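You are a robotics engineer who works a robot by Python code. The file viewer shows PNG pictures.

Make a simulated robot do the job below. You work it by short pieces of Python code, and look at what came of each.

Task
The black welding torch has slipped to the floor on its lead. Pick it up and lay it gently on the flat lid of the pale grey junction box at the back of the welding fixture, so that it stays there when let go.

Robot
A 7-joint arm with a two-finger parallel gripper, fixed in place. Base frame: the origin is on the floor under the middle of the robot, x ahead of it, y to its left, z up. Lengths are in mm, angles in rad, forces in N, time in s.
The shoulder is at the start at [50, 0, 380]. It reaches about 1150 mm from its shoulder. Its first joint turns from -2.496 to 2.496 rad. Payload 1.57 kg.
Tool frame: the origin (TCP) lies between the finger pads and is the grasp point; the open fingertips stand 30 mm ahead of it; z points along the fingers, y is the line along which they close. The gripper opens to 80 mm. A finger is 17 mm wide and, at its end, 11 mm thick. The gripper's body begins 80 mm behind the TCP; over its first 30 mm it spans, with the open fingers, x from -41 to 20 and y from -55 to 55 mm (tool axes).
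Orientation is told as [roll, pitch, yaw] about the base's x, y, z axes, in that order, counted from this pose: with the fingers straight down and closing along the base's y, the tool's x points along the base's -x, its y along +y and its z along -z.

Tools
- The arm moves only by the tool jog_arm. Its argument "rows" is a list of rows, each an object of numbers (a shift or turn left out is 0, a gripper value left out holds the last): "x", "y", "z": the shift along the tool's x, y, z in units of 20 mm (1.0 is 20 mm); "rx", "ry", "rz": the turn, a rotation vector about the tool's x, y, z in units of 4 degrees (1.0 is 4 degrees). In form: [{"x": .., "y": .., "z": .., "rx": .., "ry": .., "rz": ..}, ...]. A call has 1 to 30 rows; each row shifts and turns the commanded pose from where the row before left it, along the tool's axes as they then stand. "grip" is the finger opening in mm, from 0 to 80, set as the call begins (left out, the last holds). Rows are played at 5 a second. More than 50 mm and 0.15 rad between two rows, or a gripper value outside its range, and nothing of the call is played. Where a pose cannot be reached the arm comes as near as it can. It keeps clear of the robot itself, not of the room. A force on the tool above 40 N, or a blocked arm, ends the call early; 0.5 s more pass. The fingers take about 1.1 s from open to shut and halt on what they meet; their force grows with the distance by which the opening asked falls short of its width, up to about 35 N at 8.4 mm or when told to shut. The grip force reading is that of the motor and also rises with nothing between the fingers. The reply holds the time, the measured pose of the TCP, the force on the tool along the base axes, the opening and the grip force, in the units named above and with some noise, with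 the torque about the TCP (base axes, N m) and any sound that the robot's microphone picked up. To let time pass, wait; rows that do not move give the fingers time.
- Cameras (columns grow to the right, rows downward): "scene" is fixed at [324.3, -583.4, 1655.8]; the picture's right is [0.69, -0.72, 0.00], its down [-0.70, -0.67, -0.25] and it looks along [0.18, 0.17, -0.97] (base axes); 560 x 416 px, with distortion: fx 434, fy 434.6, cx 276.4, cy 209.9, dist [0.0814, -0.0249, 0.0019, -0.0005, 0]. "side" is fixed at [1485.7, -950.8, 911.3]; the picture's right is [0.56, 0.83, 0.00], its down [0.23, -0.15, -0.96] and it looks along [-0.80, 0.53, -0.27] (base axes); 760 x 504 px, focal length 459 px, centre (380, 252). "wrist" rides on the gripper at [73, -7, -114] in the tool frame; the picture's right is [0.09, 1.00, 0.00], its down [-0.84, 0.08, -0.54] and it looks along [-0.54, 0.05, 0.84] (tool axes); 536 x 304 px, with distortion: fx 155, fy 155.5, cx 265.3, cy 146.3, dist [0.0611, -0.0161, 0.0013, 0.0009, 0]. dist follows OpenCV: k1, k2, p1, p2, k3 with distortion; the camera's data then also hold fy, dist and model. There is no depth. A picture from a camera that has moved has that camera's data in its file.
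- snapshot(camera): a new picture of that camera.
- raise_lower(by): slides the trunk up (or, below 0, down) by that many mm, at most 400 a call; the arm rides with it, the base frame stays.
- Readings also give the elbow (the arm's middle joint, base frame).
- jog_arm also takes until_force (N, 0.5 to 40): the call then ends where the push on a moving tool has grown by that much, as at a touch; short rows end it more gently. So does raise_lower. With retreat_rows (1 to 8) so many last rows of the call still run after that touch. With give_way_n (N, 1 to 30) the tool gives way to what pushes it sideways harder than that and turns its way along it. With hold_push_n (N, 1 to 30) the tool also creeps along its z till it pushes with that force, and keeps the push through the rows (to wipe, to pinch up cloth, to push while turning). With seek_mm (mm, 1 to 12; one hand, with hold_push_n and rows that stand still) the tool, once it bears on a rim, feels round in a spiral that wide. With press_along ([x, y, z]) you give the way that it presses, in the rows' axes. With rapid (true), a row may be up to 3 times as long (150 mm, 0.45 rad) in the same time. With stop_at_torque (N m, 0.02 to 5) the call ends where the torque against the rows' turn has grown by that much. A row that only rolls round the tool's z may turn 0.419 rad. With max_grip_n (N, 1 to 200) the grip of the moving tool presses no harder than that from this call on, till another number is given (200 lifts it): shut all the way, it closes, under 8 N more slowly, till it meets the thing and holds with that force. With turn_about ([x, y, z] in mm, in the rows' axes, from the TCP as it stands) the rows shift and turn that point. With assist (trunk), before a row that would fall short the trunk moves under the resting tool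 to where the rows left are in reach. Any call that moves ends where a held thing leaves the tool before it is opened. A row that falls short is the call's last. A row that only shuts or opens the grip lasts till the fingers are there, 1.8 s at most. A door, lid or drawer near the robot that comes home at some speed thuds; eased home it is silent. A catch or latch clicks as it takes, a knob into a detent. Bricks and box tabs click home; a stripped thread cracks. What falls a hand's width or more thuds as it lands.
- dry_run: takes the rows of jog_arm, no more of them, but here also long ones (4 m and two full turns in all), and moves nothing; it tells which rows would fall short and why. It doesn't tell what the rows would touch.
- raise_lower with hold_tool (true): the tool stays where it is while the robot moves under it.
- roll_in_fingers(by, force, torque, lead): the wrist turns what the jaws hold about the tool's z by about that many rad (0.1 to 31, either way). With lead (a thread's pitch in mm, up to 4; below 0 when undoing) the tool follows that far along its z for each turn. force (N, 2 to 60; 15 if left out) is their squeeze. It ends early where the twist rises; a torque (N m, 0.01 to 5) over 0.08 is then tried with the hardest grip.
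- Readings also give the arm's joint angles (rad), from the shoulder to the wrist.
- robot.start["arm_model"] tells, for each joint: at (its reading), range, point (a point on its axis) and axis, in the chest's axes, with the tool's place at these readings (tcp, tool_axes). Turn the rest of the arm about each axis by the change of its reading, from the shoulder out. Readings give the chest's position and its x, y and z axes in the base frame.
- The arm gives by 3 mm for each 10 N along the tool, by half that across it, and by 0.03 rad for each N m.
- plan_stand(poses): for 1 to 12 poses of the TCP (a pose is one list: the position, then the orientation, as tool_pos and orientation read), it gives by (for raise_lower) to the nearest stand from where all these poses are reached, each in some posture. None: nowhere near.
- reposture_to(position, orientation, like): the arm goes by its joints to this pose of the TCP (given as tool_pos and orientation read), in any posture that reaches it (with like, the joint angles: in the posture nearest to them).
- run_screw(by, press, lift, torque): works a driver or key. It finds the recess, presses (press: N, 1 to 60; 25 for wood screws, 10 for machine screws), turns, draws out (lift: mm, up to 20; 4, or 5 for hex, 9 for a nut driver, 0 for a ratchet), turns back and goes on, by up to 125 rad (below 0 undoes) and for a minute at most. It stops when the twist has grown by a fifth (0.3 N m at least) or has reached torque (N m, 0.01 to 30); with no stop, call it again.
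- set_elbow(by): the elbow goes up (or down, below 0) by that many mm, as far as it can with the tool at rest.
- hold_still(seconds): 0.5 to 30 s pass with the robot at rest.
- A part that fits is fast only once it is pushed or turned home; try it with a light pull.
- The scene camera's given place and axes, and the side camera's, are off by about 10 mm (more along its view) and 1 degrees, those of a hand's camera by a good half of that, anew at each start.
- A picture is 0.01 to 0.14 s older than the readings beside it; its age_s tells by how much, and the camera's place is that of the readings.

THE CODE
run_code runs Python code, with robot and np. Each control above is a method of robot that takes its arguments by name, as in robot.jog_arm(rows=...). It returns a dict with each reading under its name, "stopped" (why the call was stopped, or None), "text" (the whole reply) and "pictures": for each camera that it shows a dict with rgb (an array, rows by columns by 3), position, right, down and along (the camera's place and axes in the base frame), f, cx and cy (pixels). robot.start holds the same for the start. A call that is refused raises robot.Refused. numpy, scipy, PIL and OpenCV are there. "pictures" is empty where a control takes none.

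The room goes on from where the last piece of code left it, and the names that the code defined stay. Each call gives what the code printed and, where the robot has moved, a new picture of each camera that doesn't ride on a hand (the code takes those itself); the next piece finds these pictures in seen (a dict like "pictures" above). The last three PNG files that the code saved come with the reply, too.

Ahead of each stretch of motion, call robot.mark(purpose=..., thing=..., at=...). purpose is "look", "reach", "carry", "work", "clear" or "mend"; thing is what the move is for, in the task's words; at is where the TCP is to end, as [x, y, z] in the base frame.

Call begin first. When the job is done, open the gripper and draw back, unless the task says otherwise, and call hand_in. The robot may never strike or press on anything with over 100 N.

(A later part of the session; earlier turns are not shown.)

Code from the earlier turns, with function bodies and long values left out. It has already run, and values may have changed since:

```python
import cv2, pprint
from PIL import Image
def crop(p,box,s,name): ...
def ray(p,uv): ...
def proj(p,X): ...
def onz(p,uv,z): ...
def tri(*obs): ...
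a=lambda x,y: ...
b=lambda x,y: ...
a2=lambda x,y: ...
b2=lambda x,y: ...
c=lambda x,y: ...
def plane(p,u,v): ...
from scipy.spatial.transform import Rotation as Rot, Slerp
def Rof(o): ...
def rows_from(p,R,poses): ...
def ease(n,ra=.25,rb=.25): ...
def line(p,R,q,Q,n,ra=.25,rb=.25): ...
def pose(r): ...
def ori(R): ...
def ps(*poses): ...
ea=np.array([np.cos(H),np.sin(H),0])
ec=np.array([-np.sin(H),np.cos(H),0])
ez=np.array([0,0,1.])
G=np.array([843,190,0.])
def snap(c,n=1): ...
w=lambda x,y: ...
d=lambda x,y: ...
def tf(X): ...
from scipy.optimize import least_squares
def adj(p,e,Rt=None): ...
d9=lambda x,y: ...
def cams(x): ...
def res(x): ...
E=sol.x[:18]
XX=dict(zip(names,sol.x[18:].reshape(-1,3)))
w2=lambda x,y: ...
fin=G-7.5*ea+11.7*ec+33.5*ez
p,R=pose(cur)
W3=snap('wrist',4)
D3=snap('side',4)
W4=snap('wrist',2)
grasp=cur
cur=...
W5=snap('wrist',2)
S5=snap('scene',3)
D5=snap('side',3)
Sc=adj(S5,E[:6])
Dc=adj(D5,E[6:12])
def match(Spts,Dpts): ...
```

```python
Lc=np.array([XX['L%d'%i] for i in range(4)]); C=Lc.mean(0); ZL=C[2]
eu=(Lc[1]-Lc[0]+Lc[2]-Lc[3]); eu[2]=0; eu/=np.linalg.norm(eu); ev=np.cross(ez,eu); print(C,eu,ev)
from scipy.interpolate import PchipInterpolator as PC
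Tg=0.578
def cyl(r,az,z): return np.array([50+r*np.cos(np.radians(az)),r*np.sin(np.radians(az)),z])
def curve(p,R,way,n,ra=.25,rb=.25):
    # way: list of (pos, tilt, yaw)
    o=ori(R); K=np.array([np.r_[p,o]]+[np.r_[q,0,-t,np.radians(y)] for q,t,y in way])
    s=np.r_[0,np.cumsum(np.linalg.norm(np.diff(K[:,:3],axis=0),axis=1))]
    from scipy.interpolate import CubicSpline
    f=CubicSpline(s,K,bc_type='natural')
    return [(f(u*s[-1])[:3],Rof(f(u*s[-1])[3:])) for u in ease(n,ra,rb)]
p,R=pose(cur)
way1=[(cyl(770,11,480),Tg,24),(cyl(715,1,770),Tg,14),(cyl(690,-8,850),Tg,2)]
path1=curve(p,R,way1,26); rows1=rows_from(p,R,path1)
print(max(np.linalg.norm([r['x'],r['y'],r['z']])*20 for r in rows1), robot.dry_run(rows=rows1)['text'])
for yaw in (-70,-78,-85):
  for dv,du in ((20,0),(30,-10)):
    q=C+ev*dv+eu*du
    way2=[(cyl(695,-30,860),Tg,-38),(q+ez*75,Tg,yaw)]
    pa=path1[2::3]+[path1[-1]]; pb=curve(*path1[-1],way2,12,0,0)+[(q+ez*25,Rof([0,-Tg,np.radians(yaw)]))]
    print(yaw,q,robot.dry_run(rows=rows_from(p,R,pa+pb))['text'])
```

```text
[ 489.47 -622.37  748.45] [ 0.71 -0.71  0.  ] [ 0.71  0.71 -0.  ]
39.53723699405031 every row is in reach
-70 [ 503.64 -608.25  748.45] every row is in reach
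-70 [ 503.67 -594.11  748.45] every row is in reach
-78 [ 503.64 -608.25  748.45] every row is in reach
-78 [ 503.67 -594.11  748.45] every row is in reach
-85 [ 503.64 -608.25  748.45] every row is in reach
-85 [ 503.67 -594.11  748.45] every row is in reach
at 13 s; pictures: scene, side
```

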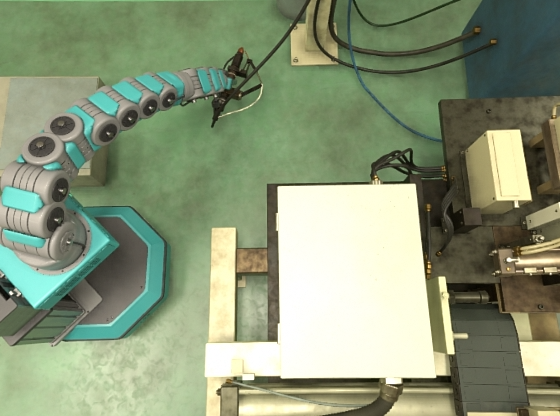

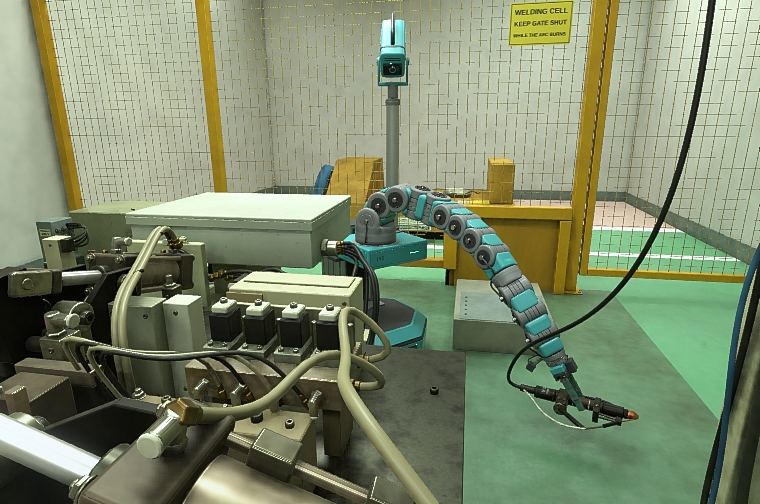

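```python
way1=[(cyl(770,12,480),Tg,27),(cyl(715,2,770),Tg,16),(cyl(690,-8,850),Tg,2)]
path1=curve(p,R,way1,28,.25,.2); rows1=rows_from(p,R,path1)
dr=robot.dry_run(rows=rows1)['text']; print(dr)
if dr.startswith('every'):
    robot.mark(purpose='carry',thing='black welding torch',at=path1[-1][0].tolist())
    cur=robot.jog_arm(rows=rows1); print(cur['text'])
W6=snap('wrist',2); crop(W6,(0,0,536,304),2,'a.png'); D6=snap('side',2); crop(D6,(330,60,760,440),3,'b.png')
```

```text
every row is in reach
time: 19.8
tool_pos: [731.8, -94.6, 850.1]
orientation: [-0.001, -0.575, 0.038]
contact_force: [-0.6, 0.5, -9.9]
moment: [0.2, -0.01, 0.0]
gripper_width: 31.4
gripper_force: 34.9
joint angles: [0.089, 0.176, 0.058, 0.175, 0.017, 0.447, -0.213]
elbow: [355.5, -63.5, 1034.1]
joints allow a turn about the tool's z of: [3.142, -2.793]
trunk travel left (down, up): [-210.0, 0.0]
chest position: [2.0, 0.1, 572.7]
chest axes: [[1.0, 0.0, -0.003], [0.0, 1.0, -0.0003], [0.003, 0.0003, 1.0]]
at 20 s; pictures: scene, side, a.png, b.png
```

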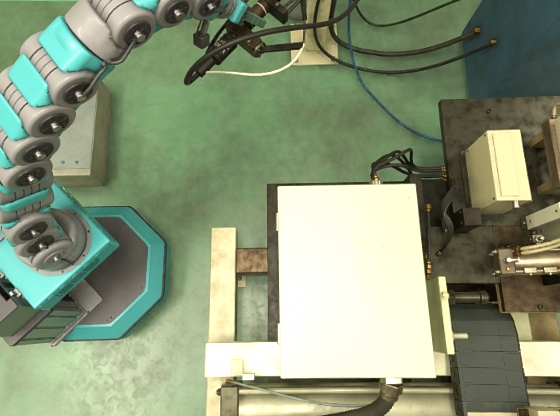

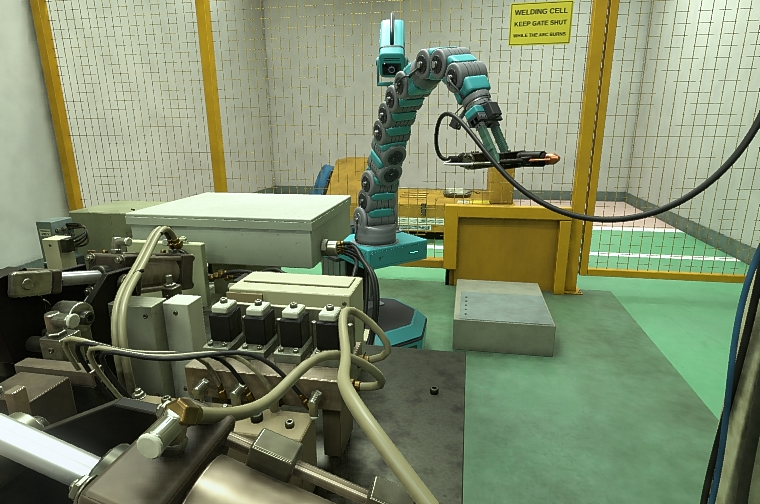

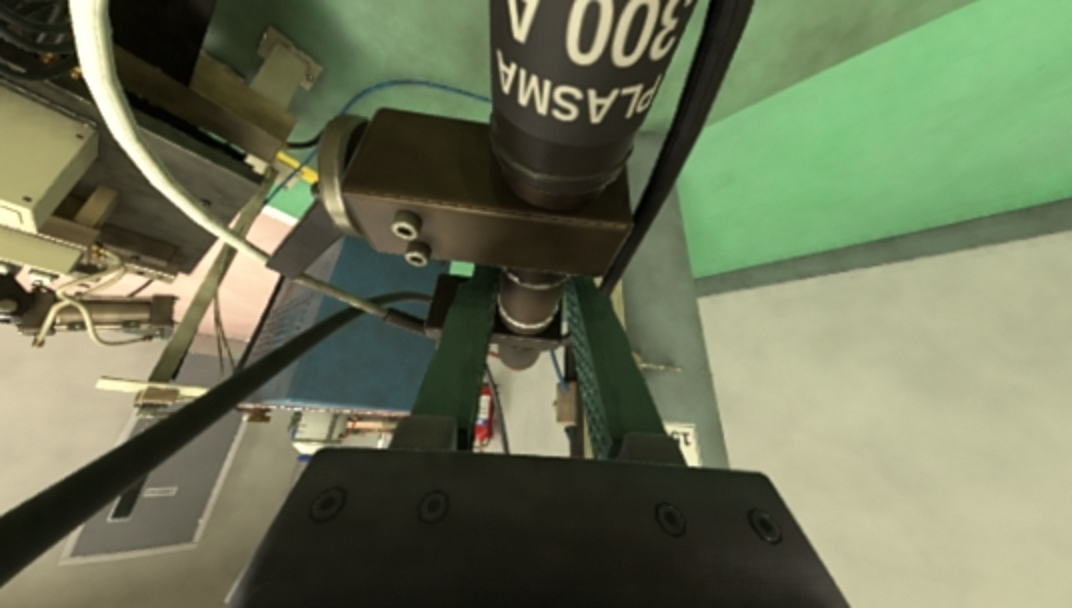

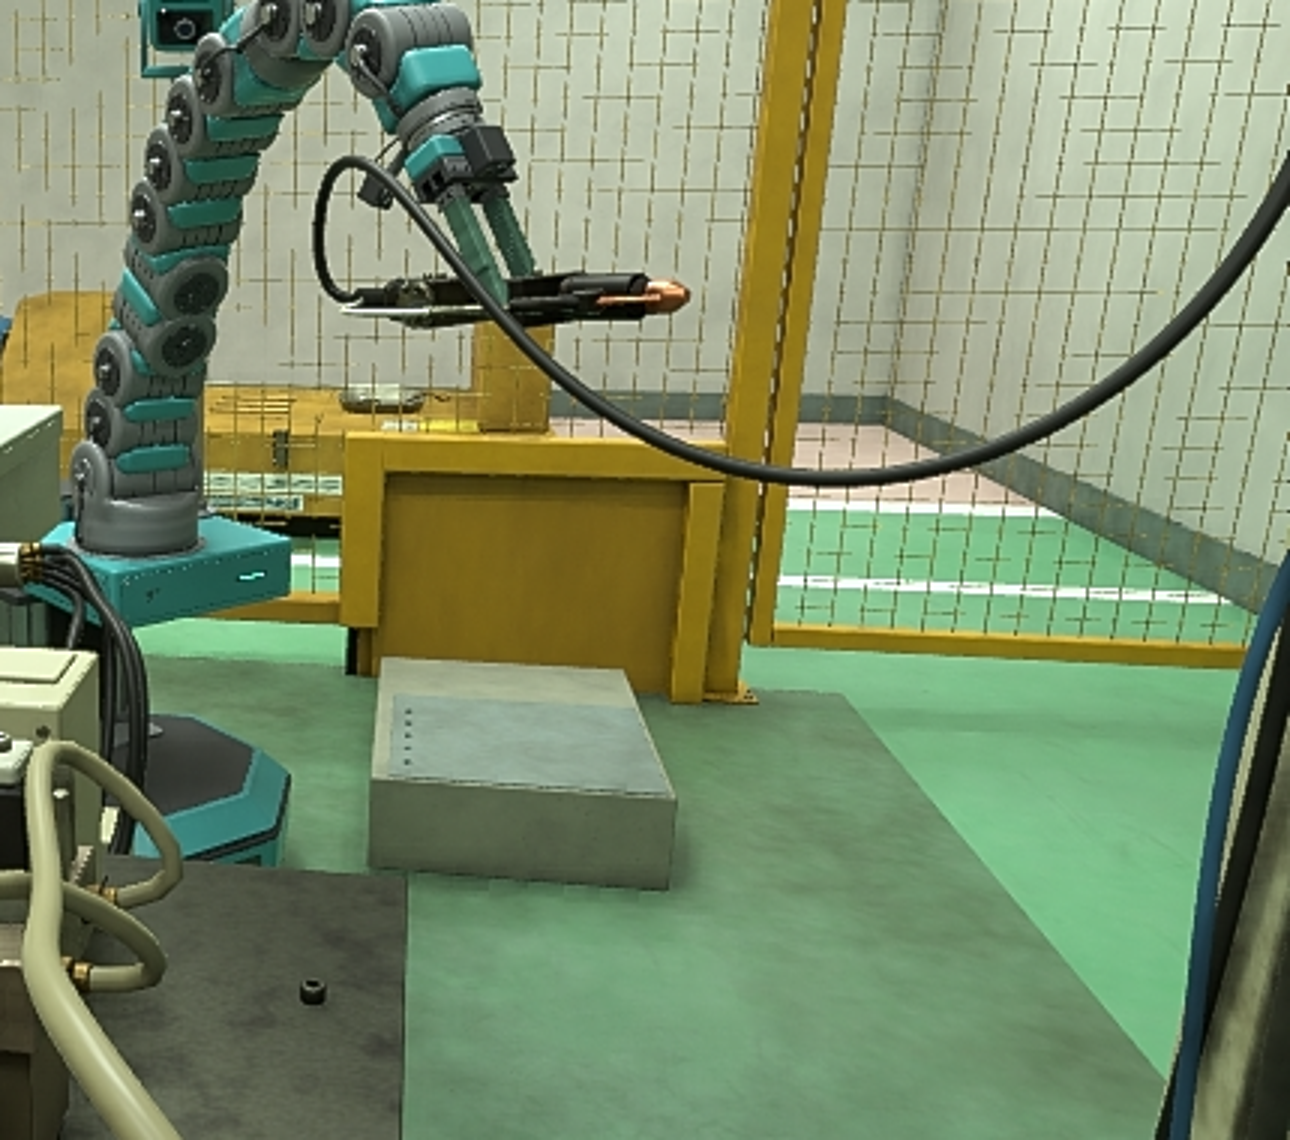

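```python
pg,Rgr=pose(grasp)
def intool(Wp,r): 
    pp,RR=pose(r); o=adj(Wp,E[12:18],RR); 
    return dict(o,position=RR.T@(o['position']-pp),right=RR.T@o['right'],down=RR.T@o['down'],along=RR.T@o['along'])
Wt=intool(W4,grasp)
def untf(x): return G+x[0]*ea+x[1]*ec+x[2]*ez
h=lambda x,y:(x/2-.5,y/2-.5)
# features: picture at the grasp, height over the floor
F0=[(h(403,246),41.5),(h(417,268),41.5),(h(630,237),40),(h(337,207),40),(h(268,272),17),(h(372,119),1),(h(531,326),35.5),(h(388,313),20),(h(520,358),32)]
Wb=adj(W4,E[12:18],Rgr)
M=np.array([Rgr.T@(onz(Wb,u,z)-pg) for u,z in F0]); print(np.array([tf(pg+Rgr@m) for m in M]))
def track(Wn):
    g0=cv2.resize(cv2.cvtColor(W4['rgb'],cv2.COLOR_RGB2GRAY),None,fx=3,fy=3,interpolation=cv2.INTER_CUBIC)
    return g0
piv=Rgr.T@(untf([1,12,20])-pg); print('pivot',piv)
def fit(U):
    f=lambda x:((proj(Wt,Rot.from_rotvec(x[3:]).apply(M-piv)+piv+x[:3])-np.array(U)).ravel().tolist()+list(x[:3]/2))
    s=least_squares(f,np.zeros(6),loss='soft_l1'); return s.x,np.abs(s.fun).max()
x6,e=fit([h(405,225),h(417,255),h(629,222),h(342,187),h(268,266),h(380,109),h(529,328),h(386,315),h(518,367)]); print(x6[:3],np.degrees(x6[3:]),e)
p6,R6=pose(cur); Rrel=Rot.from_rotvec(x6[3:]).as_matrix()
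Rtorch=R6@Rrel@Rgr.T@np.stack([ea,ec,ez],1); print('torch axes (cols)',Rtorch, np.degrees(np.arcsin(Rtorch[2,:2])))
Dc=adj(D6,E[6:12])
for n,x in [('rear',[-168,12,20]),('tip',[155,13,20]),('wire',[32,-108,17])]:
    m=Rgr.T@(untf(x)-pg); X=p6+R6@(Rrel@(m-piv)+piv+x6[:3]); X0_=p6+R6@m
    print(n,X,(proj(Dc,X)[0]+.5-[330,60])*3,'unslipped',(proj(Dc,X0_)[0]+.5-[330,60])*3)
crop(D6,(425,100,575,190),8,'b.png')
```

```text
[[ -54.94  -27.67   41.5 ]
 [ -43.13  -26.93   41.5 ]
 [ -66.29   29.03   40.  ]
 [ -66.55  -38.98   40.  ]
 [  22.8  -117.51   17.  ]
 [ -57.92  -43.89    1.  ]
 [  21.21   12.76   35.5 ]
 [  63.03  -73.53   20.  ]
 [ 111.01   12.4    32.  ]]
pivot [ 0.5  -0.1  15.67]
[-0.1  -0.25  0.25] [-0.99 -3.49  1.29] 1.9156400153435982
torch axes (cols) [[ 1.   -0.02 -0.06]
 [ 0.02  1.   -0.03]
 [ 0.06  0.03  1.  ]] [3.3  1.52]
rear [571.44 -98.19 826.8 ] [364.06 297.24] unslipped [362.87 285.33]
tip [893.81 -90.42 845.41] [690.01 296.9 ] unslipped [690.25 310.11]
wire [ 773.94 -213.84  832.12] [438.06 313.94] unslipped [439.31 311.77]
at 20 s; pictures: b.png
```

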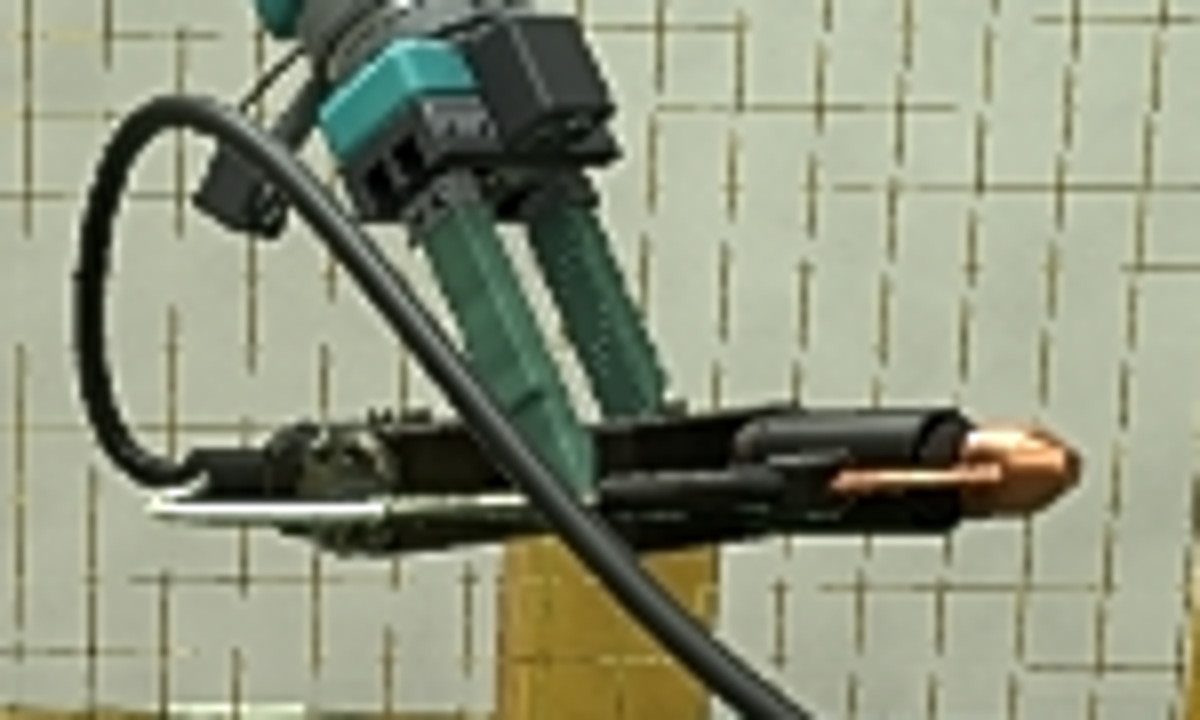

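```python
p,R=pose(cur)
for yaw in (-70,-76,-82):
  for dv,du in ((25,-3),(45,-5)):
    q=C+ev*dv+eu*du
    out=[]
    for tl in (29,27,25):
        way2=[(cyl(695,-30,850),np.radians(31),-38),(q+ez*70,np.radians(30),yaw)]
        pb=curve(p,R,way2,14,0,0)+[(q+ez*45,Rof([0,-np.radians(tl),np.radians(yaw)])),(q+ez*27,Rof([0,-np.radians(tl),np.radians(yaw)]))]
        out.append((tl,robot.dry_run(rows=rows_from(p,R,pb))['text'][:110]))
    print(yaw,dv,du,q,out)
```

```text
-70 25 -3 [ 505.07 -602.6   748.45] [(29, 'every row is in reach'), (27, 'every row is in reach'), (25, 'every row is in reach')]
-70 45 -5 [ 517.83 -587.07  748.45] [(29, 'every row is in reach'), (27, 'every row is in reach'), (25, 'every row is in reach')]
-76 25 -3 [ 505.07 -602.6   748.45] [(29, 'every row is in reach'), (27, 'every row is in reach'), (25, 'every row is in reach')]
-76 45 -5 [ 517.83 -587.07  748.45] [(29, 'every row is in reach'), (27, 'every row is in reach'), (25, 'every row is in reach')]
-82 25 -3 [ 505.07 -602.6   748.45] [(29, 'every row is in reach'), (27, 'every row is in reach'), (25, 'would fall short: row 2 (row 2: joint 6 at its end (1 is at the shoulder); short by 20.0 mm and 0.07 rad; anot')]
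-82 45 -5 [ 517.83 -587.07  748.45] [(29, 'every row is in reach'), (27, 'every row is in reach'), (25, "would fall short: row 2 (row 2: the arm can't take that pose from this posture; short by 15.0 mm and 0.052 rad")]
at 20 s; pictures: scene, side
```

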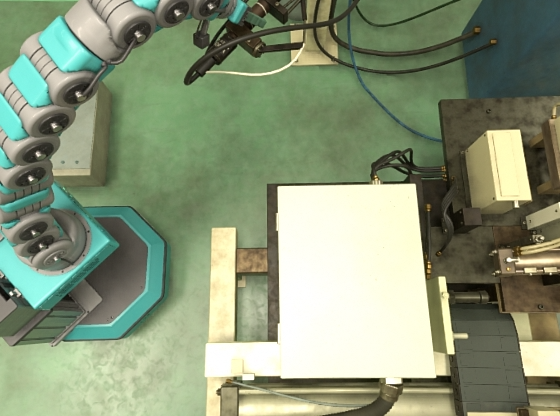

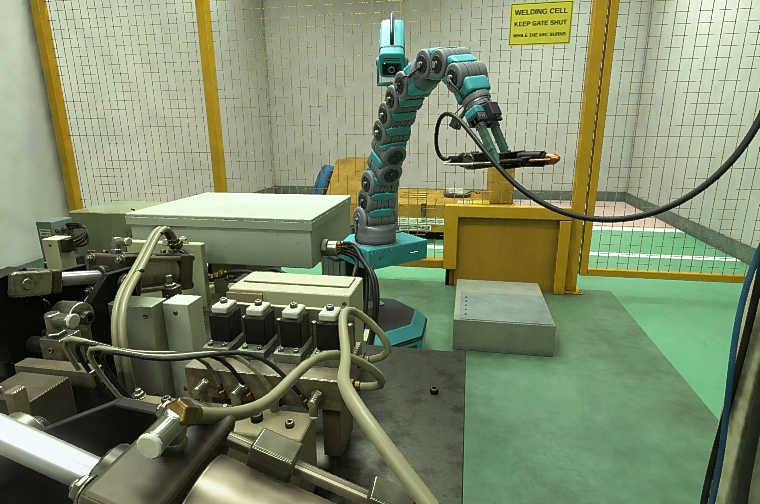

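```python
YAW=-76; q=C+ev*25-eu*3
way2=[(cyl(698,-30,852),np.radians(31),-38),(q+ez*70,np.radians(29),YAW)]
path2=curve(p,R,way2,22,.28,.32); rows2=rows_from(p,R,path2)
dr=robot.dry_run(rows=rows2)['text']; print(dr,max(np.linalg.norm([r['x'],r['y'],r['z']])*20 for r in rows2),max(np.linalg.norm([r['rx'],r['ry'],r['rz']])*4 for r in rows2))
if dr.startswith('every'):
    robot.mark(purpose='carry',thing='black welding torch',at=path2[-1][0].tolist())
    cur=robot.jog_arm(rows=rows2); print(cur['text'])
W7=snap('wrist',2); crop(W7,(0,0,536,304),2,'a.png'); D7=snap('side',3); crop(D7,(110,110,370,260),5,'b.png'); S7=snap('scene',2); crop(S7,(230,130,480,400),4,'c.png')
```

```text
every row is in reach 32.68771678402422 4.9639711820818135
time: 24.7
tool_pos: [503.5, -603.2, 818.2]
orientation: [0.0, -0.518, -1.322]
contact_force: [-0.9, 2.3, -8.0]
moment: [0.05, -0.08, 0.21]
gripper_width: 31.4
gripper_force: 34.4
joint angles: [0.747, 0.319, 0.04, -0.014, -0.288, 0.585, 0.374]
elbow: [337.4, -302.9, 952.5]
joints allow a turn about the tool's z of: [2.618, -3.316]
trunk travel left (down, up): [-210.0, 0.0]
chest position: [2.1, -0.3, 573.8]
chest axes: [[1.0, 0.0001, -0.0021], [-0.0001, 1.0, 0.002], [0.0021, -0.002, 1.0]]
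at 26 s; pictures: scene, side, a.png, b.png, c.png
```

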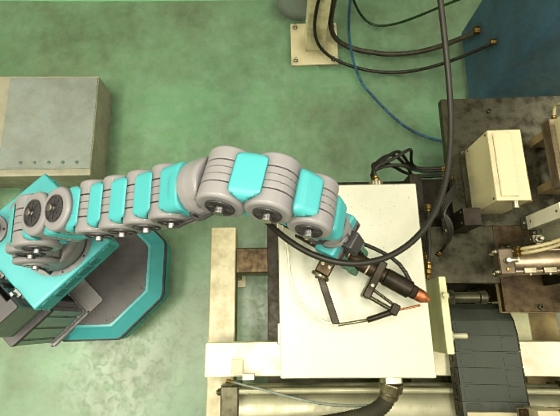

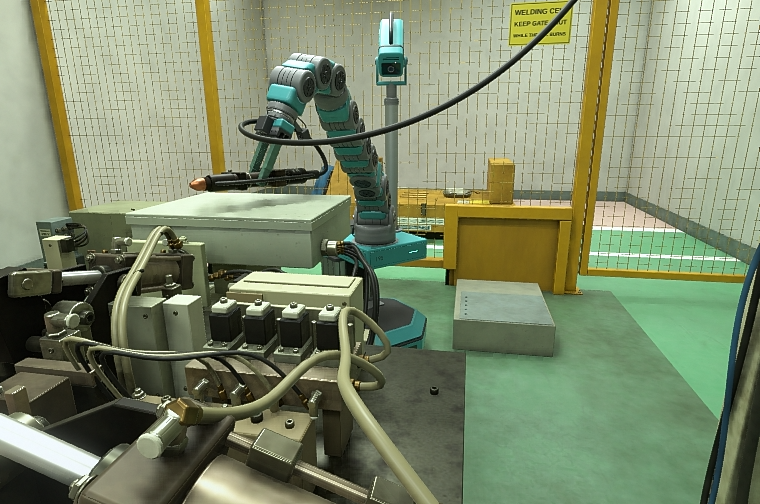

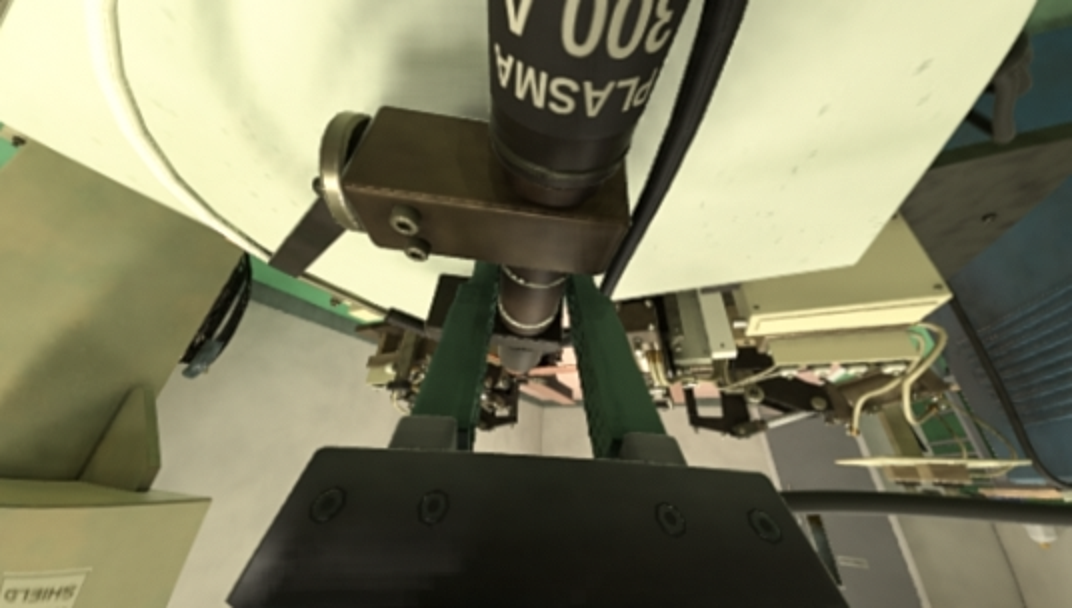

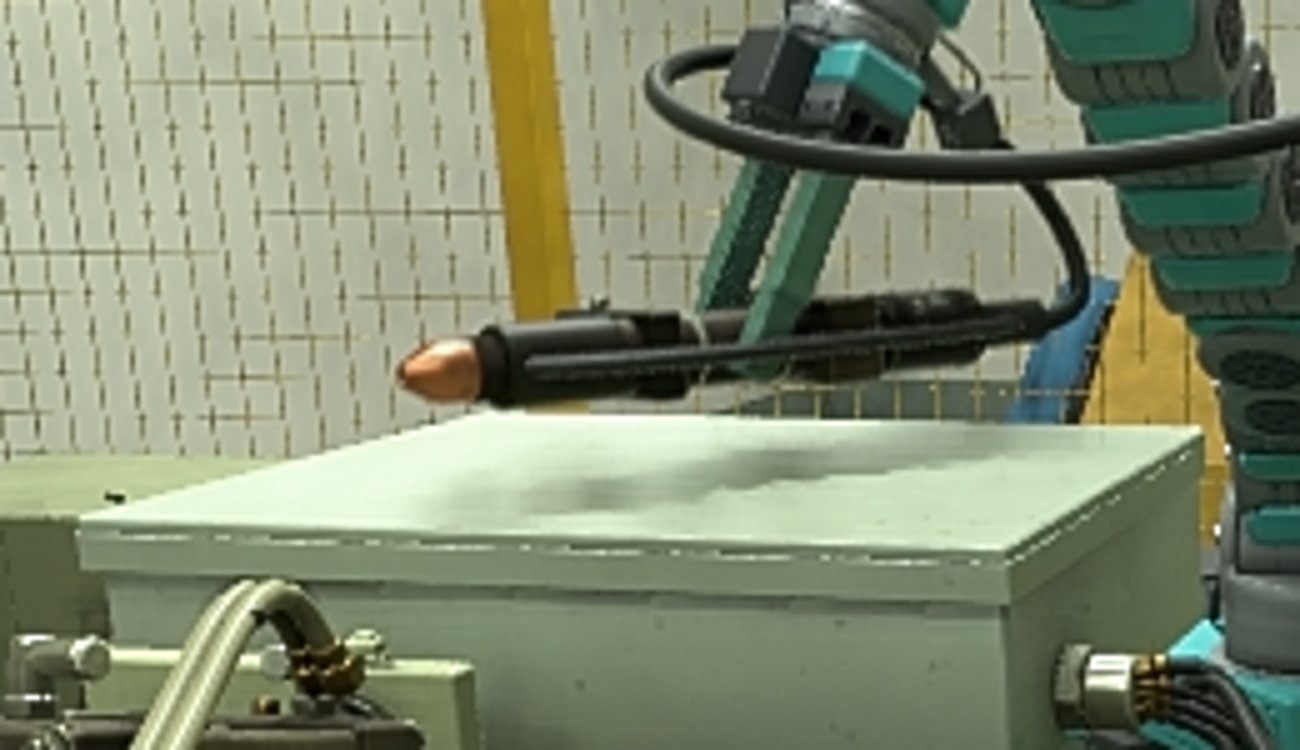

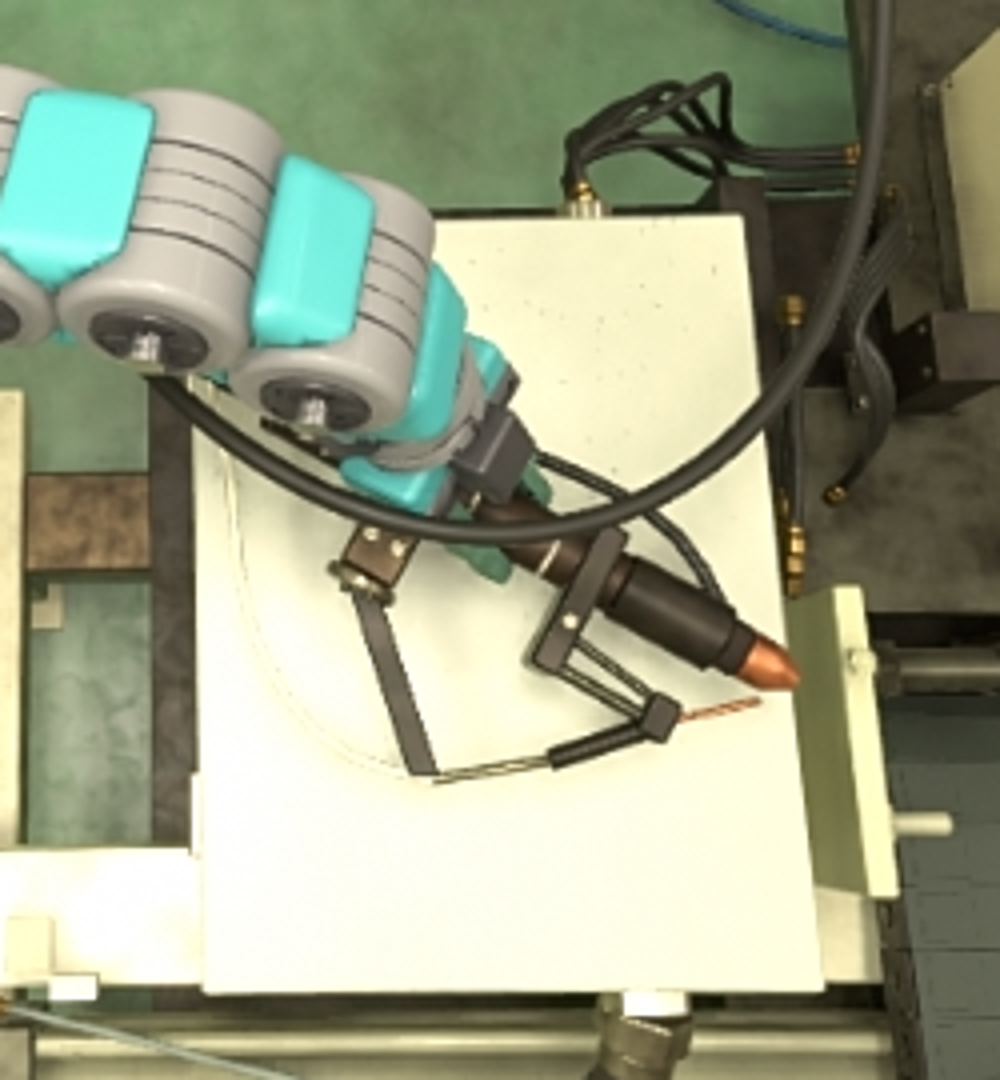

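```python
cur=robot.hold_still(seconds=0.6); print(cur['text'])
W8=snap('wrist',2); D8=snap('side',3); S8=snap('scene',3)
print('change side',np.abs(D8['rgb'].astype(int)-D7['rgb'])[100:160,230:420].max())
x7,e=fit([h(404,219),h(416,250),h(627,218),h(342,184),h(270,263),h(381,106),h(528,329),h(386,315),h(517,370)]); print(x7[:3],np.degrees(x7[3:]),e)
p7,R7=pose(cur); Rrel=Rot.from_rotvec(x7[3:]).as_matrix()
Rtorch=R7@Rrel@Rgr.T@np.stack([ea,ec,ez],1); print(np.degrees(np.arcsin(Rtorch[2,:2])))
Sc=adj(S8,E[:6]); Dc=adj(D8,E[6:12])
s4=lambda x,y:(230+x/4-.5,130+y/4-.5); d5=lambda x,y:(110+x/5-.5,110+y/5-.5)
X,_=tri((Sc,s4(798,682)),(Dc,d5(400,378))); print('tip',X,(X-C)@eu,(X-C)@ev)
Sp=[s4(*u) for u in [(155,378),(220,435),(300,490),(400,528),(480,535),(560,525),(640,500),(720,452),(790,375),(845,265),(875,130),(885,0)]]+[(447,60),(441,0)]
l7=match(Sp,[d5(720,55),d5(670,68),d5(652,90),d5(690,122),d5(780,150),d5(900,165),d5(1050,163),d5(1200,143),(420,118),(470,92)])
print(np.array([R7.T@(x-p7) for x in l7]))
crop(D8,(215,60,395,220),7,'b.png'); crop(S8,(240,170,440,340),6,'c.png')
```

```text
time: 26.3
tool_pos: [505.4, -603.3, 819.7]
orientation: [0.005, -0.506, -1.327]
contact_force: [-0.1, 0.8, -10.5]
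mean force: [-0.19, 0.66, -9.66]
moment: [-0.09, -0.1, 0.12]
gripper_width: 31.4
gripper_force: 35.2
joint angles: [0.749, 0.337, 0.042, -0.04, -0.283, 0.607, 0.361]
elbow: [341.1, -304.6, 944.3]
trunk travel left (down, up): [-210.0, 0.0]
chest position: [-0.0, -0.8, 577.4]
chest axes: [[1.0, -0.0004, -0.0023], [0.0004, 1.0, 0.0024], [0.0023, -0.0024, 1.0]]
change side 200
[-0.14 -0.45  0.17] [-1.82 -4.55  1.74] 4.239714691849542
[0.4  2.71]
tip [ 545.4 -755.7  805.5] 133.94015797131001 -54.46079085225685
(253.5, 120.5) (array([ 458.7, -588.2,  926.1]), [0.0, 0.0])
(243.5, 123.1) (array([ 504.5, -626.3,  920.7]), [0.0, 0.0])
(239.9, 127.5) (array([ 529.6, -641.1,  912.1]), [1.6, 1.6])
(247.5, 133.9) (array([ 492.7, -615.8,  898.4]), [0.1, 0.1])
(265.5, 139.5) (array([ 449.2, -560. ,  884.3]), [0.1, 0.1])
(289.5, 142.5) (array([ 719.2, -618.8,  887.4]), [0.0, 0.0])
(319.5, 142.1) (array([ 771.4, -586.3,  888.9]), [0.5, 0.5])
(349.5, 138.1) (array([ 812.1, -551. ,  895.7]), [0.7, 0.7])
(420, 118) (array([ 888.9, -464.3,  926.8]), [0.1, 0.1])
(470, 92) (array([ 932.1, -399.5,  965.1]), [1.7, 1.7])
[[ -28.89  -41.15 -105.84]
 [ -68.29   -6.04  -77.66]
 [ -81.98   14.66  -60.14]
 [ -46.07  -15.02  -64.52]
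 [  17.31  -43.67  -83.67]
 [ -91.11  203.87  -25.89]
 [ -75.27  262.42  -36.09]
 [ -57.2   310.53  -53.64]
 [ -14.9   406.28 -112.16]
 [  12.42  464.14 -170.8 ]]
at 27 s; pictures: scene, side, b.png, c.png
```

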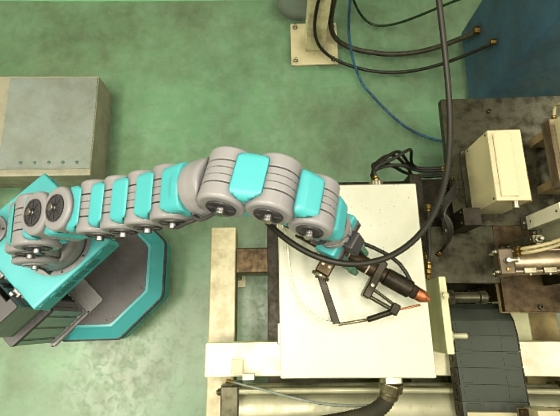

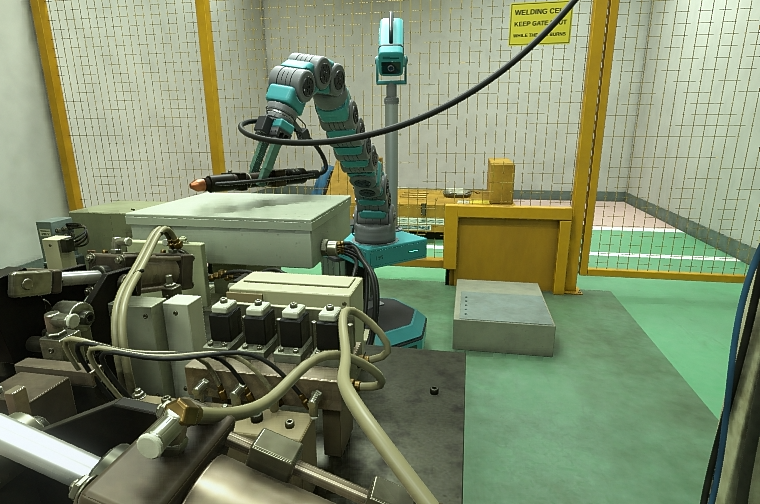

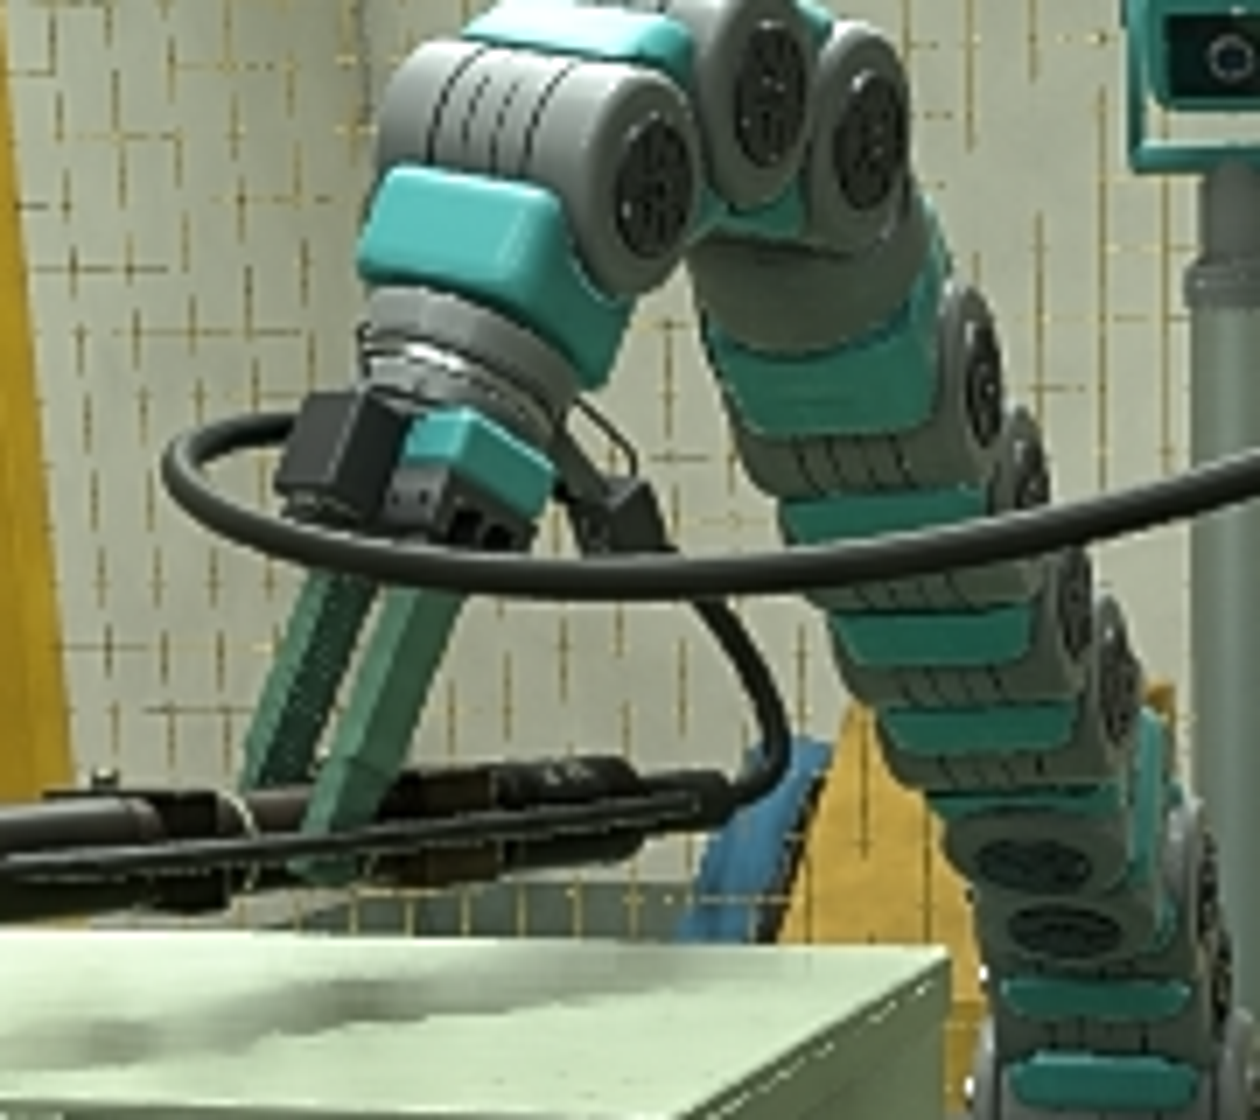

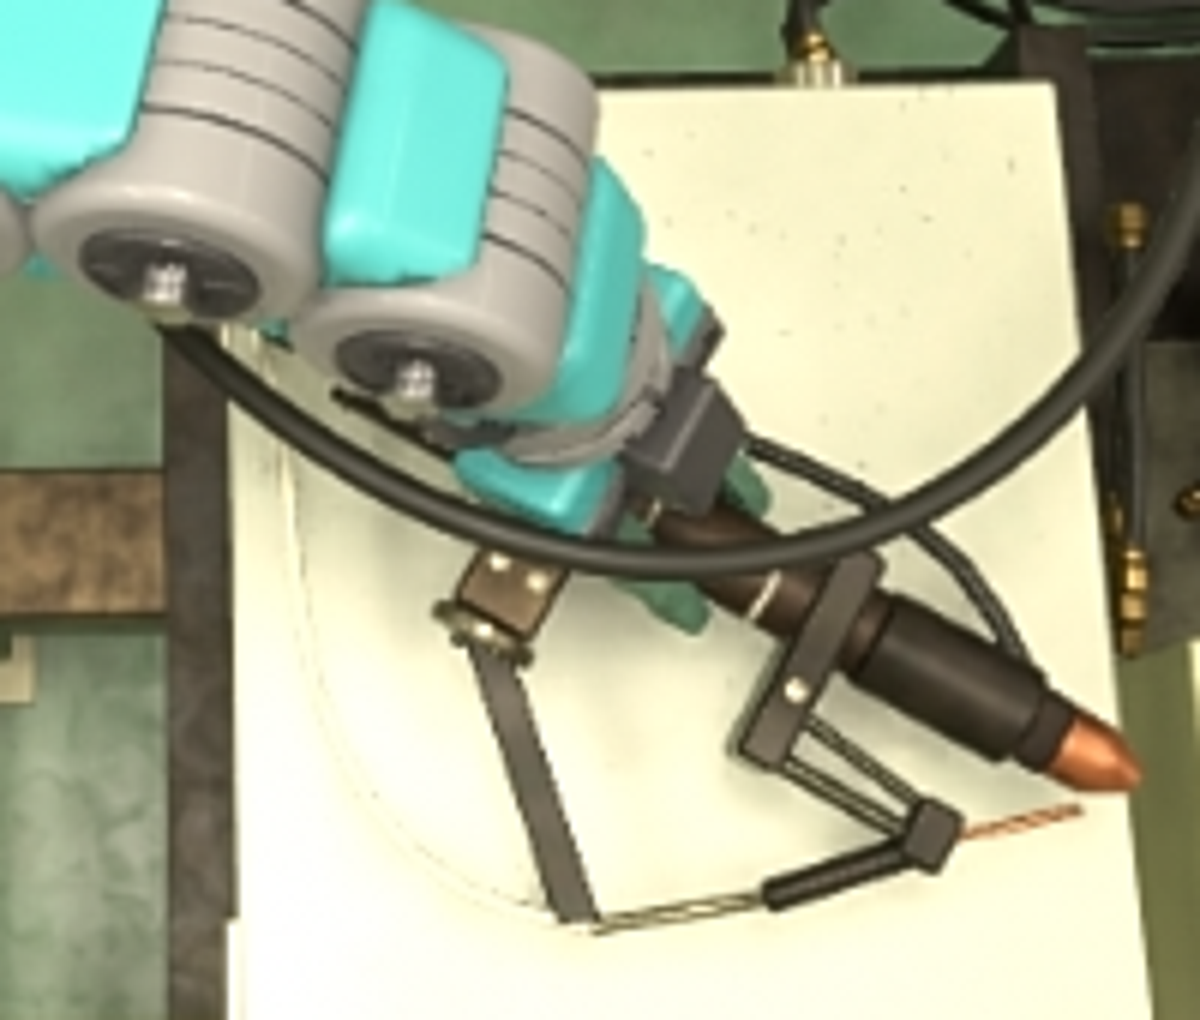

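```python
Wc8=adj(W8,E[12:18],R7)
print('lid corner check',tri((Sc,a2(663,177)),(Wc8,h(858,263))),XX['L1'])
p,R=pose(cur)
ax=Rtorch[:,0]; Rl=Rot.from_rotvec(-np.radians(2.3)*ax).as_matrix()@R
top=np.array([p[0],p[1],796.])+eu*3
path=line(p,R,top,Rl,7,.3,.3)+[(top-ez*1.4*i,Rl) for i in range(1,21)]
rows=rows_from(p,R,path); dr=robot.dry_run(rows=rows)['text']; print(dr)
if dr.startswith('every'):
    robot.mark(purpose='carry',thing='black welding torch',at=[top[0],top[1],782.])
    cur=robot.jog_arm(rows=rows,until_force=5); print(cur['text'])
W9=snap('wrist',2); crop(W9,(0,0,536,304),2,'a.png'); D9=snap('side',3); crop(D9,(170,110,370,240),6,'b.png')
```

```text
lid corner check (array([ 732.2, -591.2,  748.4]), [0.4, 0.4]) [ 732.54 -591.26  747.86]
every row is in reach
time: 30.4
tool_pos: [506.9, -605.1, 784.7]
orientation: [-0.041, -0.501, -1.31]
contact_force: [0.4, 0.7, -8.6]
moment: [-0.04, -0.08, 0.16]
gripper_width: 31.4
gripper_force: 35.0
joint angles: [0.744, 0.307, 0.038, 0.035, -0.312, 0.545, 0.412]
elbow: [336.0, -301.8, 950.4]
joints allow a turn about the tool's z of: [2.793, -3.491]
trunk travel left (down, up): [-210.0, 0.0]
chest position: [1.8, -1.9, 574.9]
chest axes: [[1.0, 0.0, -0.0024], [0.0, 1.0, 0.0024], [0.0024, -0.0024, 1.0]]
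stopped in row 16: the force on the tool changed by as much as was asked; the commanded pose now lies on the row's line, as far along as the tool got
at 30 s; pictures: scene, side, a.png, b.png
```

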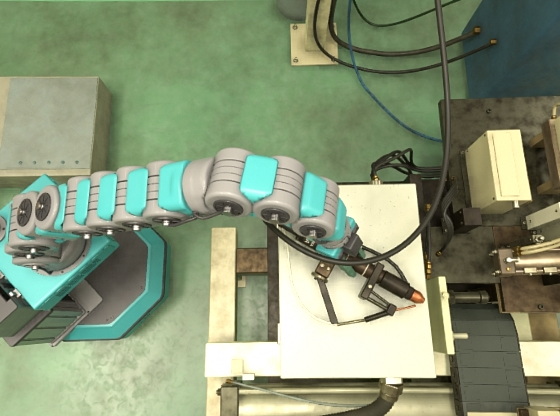

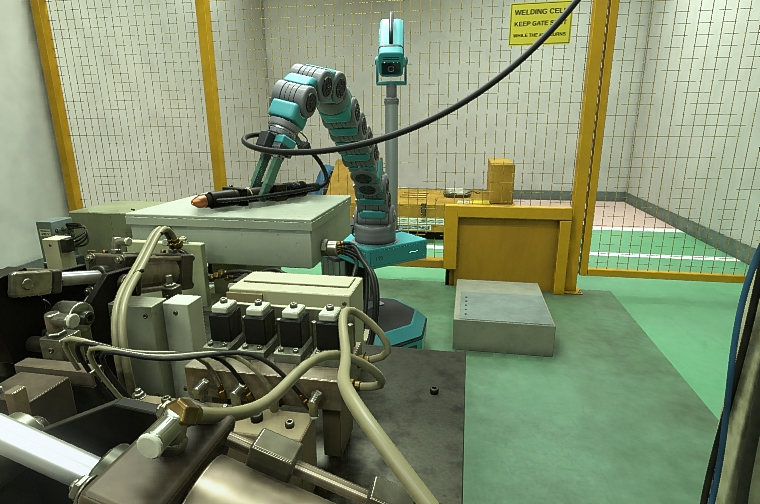

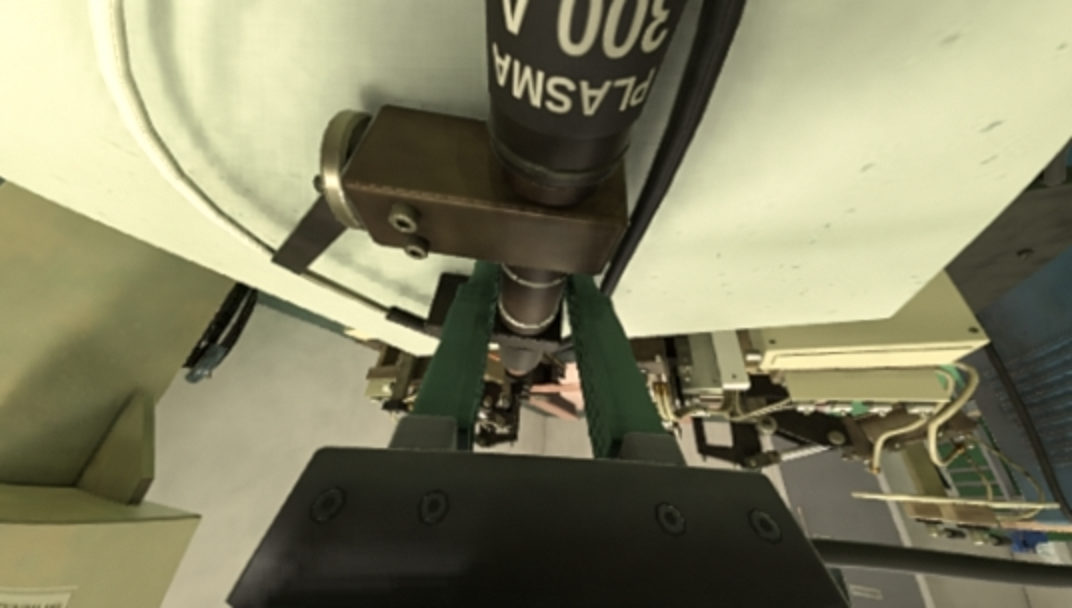

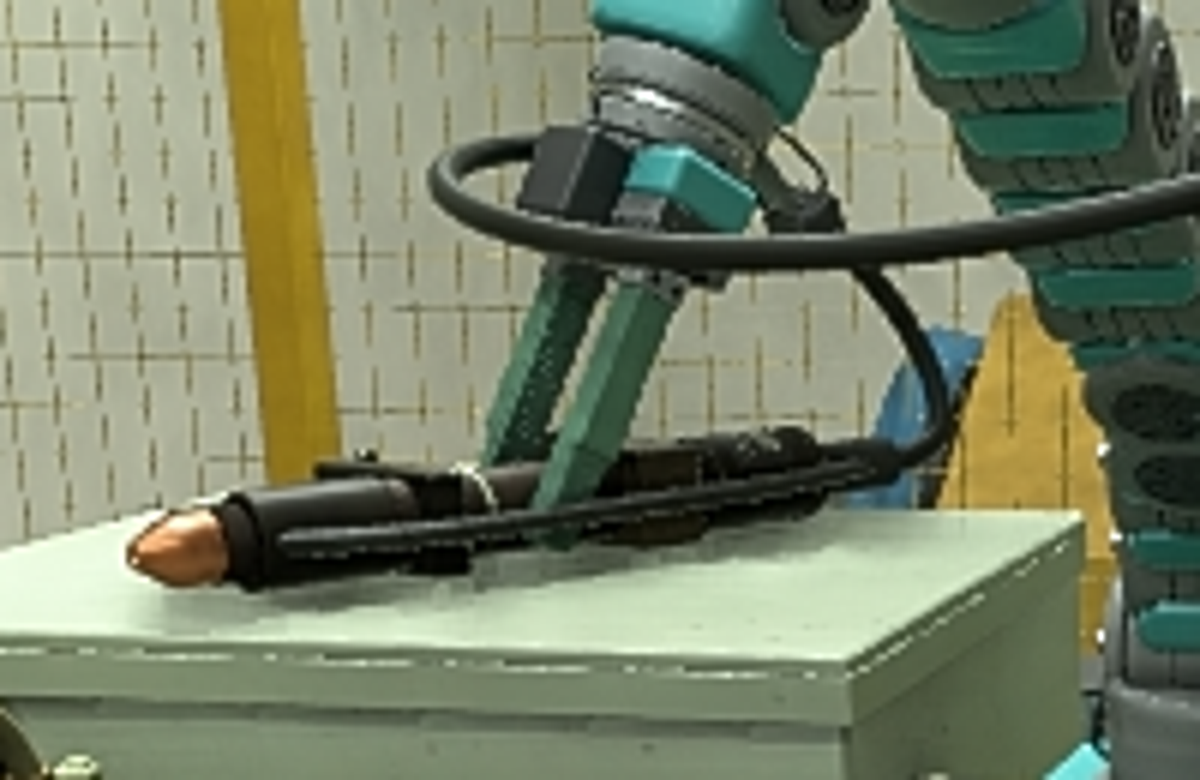

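```python
p,R=pose(cur)
robot.mark(purpose='carry',thing='black welding torch',at=(p-2.2*ez).tolist())
cur=robot.jog_arm(rows=rows_from(p,R,[(p-1.1*ez,R),(p-2.2*ez,R)])+[{},{}]); print(cur['text'])
```

```text
time: 31.2
tool_pos: [507.9, -606.2, 785.3]
orientation: [-0.05, -0.5, -1.304]
contact_force: [0.4, 1.8, -3.4]
mean force: [0.36, 0.53, -3.91]
moment: [0.18, 0.29, 0.12]
gripper_width: 31.4
gripper_force: 35.5
joint angles: [0.747, 0.312, 0.037, 0.026, -0.314, 0.553, 0.407]
elbow: [341.2, -302.1, 946.2]
joints allow a turn about the tool's z of: [2.793, -3.491]
trunk travel left (down, up): [-210.0, 0.0]
chest position: [1.6, -1.6, 575.0]
chest axes: [[1.0, 0.0, -0.0021], [0.0, 1.0, 0.0019], [0.0021, -0.0019, 1.0]]
at 31 s; pictures: scene, side
```

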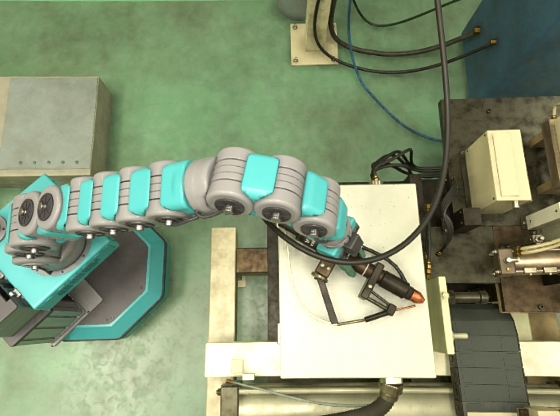

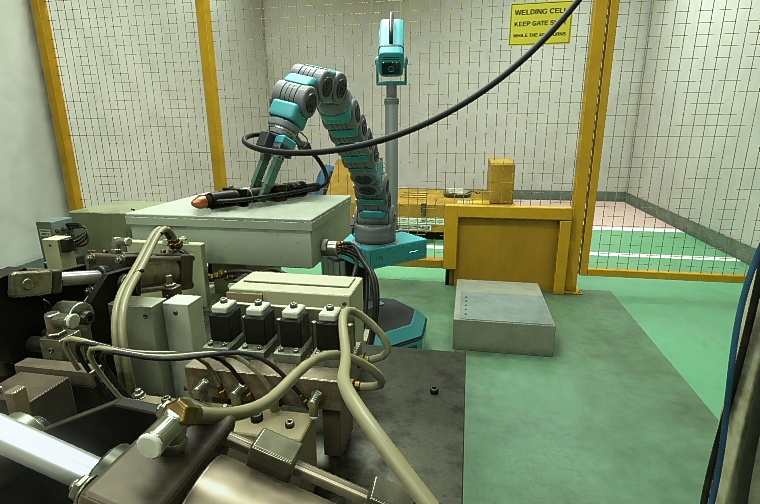

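```python
p,R=pose(cur)
robot.mark(purpose='carry',thing='black welding torch',at=(p-2*ez).tolist())
cur=robot.jog_arm(rows=rows_from(p,R,[(p-1*ez,R),(p-2*ez,R)])+[{},{}]); print(cur['text'])
if cur['contact_force'][2]>-4:
    robot.mark(purpose='clear',thing='black welding torch',at=cur['tool_pos'])
    cur=robot.jog_arm(rows=[{},{},{},{}],grip=38); print(cur['text'])
W9=snap('wrist',2); crop(W9,(0,0,536,304),2,'a.png'); D9=snap('side',3); crop(D9,(170,110,370,240),6,'b.png'); S9=snap('scene',2); crop(S9,(240,170,440,340),6,'c.png')
```

```text
time: 32.1
tool_pos: [507.6, -606.1, 784.9]
orientation: [-0.054, -0.499, -1.303]
contact_force: [2.5, 1.7, 0.1]
mean force: [2.12, 1.73, -0.23]
moment: [-0.22, 0.36, 0.19]
gripper_width: 31.4
gripper_force: 34.8
joint angles: [0.747, 0.314, 0.035, 0.026, -0.318, 0.553, 0.405]
elbow: [339.8, -299.0, 946.2]
joints allow a turn about the tool's z of: [2.793, -3.491]
trunk travel left (down, up): [-210.0, 0.0]
chest position: [1.0, -1.6, 574.5]
chest axes: [[1.0, 0.0002, -0.002], [-0.0002, 1.0, 0.0014], [0.002, -0.0014, 1.0]]
time: 34.6
tool_pos: [507.4, -606.3, 784.8]
orientation: [-0.065, -0.503, -1.298]
contact_force: [0.1, 0.4, 0.7]
mean force: [0.17, 0.85, -1.06]
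moment: [-0.14, 0.1, 0.06]
gripper_width: 38.9
gripper_force: 2.9
joint angles: [0.749, 0.314, 0.031, 0.028, -0.325, 0.552, 0.407]
elbow: [343.5, -299.4, 947.7]
joints allow a turn about the tool's z of: [2.793, -3.491]
trunk travel left (down, up): [-210.0, 0.0]
chest position: [0.8, -1.6, 574.5]
chest axes: [[1.0, 0.0, -0.0017], [0.0, 1.0, 0.0014], [0.0017, -0.0014, 1.0]]
at 36 s; pictures: scene, side, a.png, b.png, c.png
```

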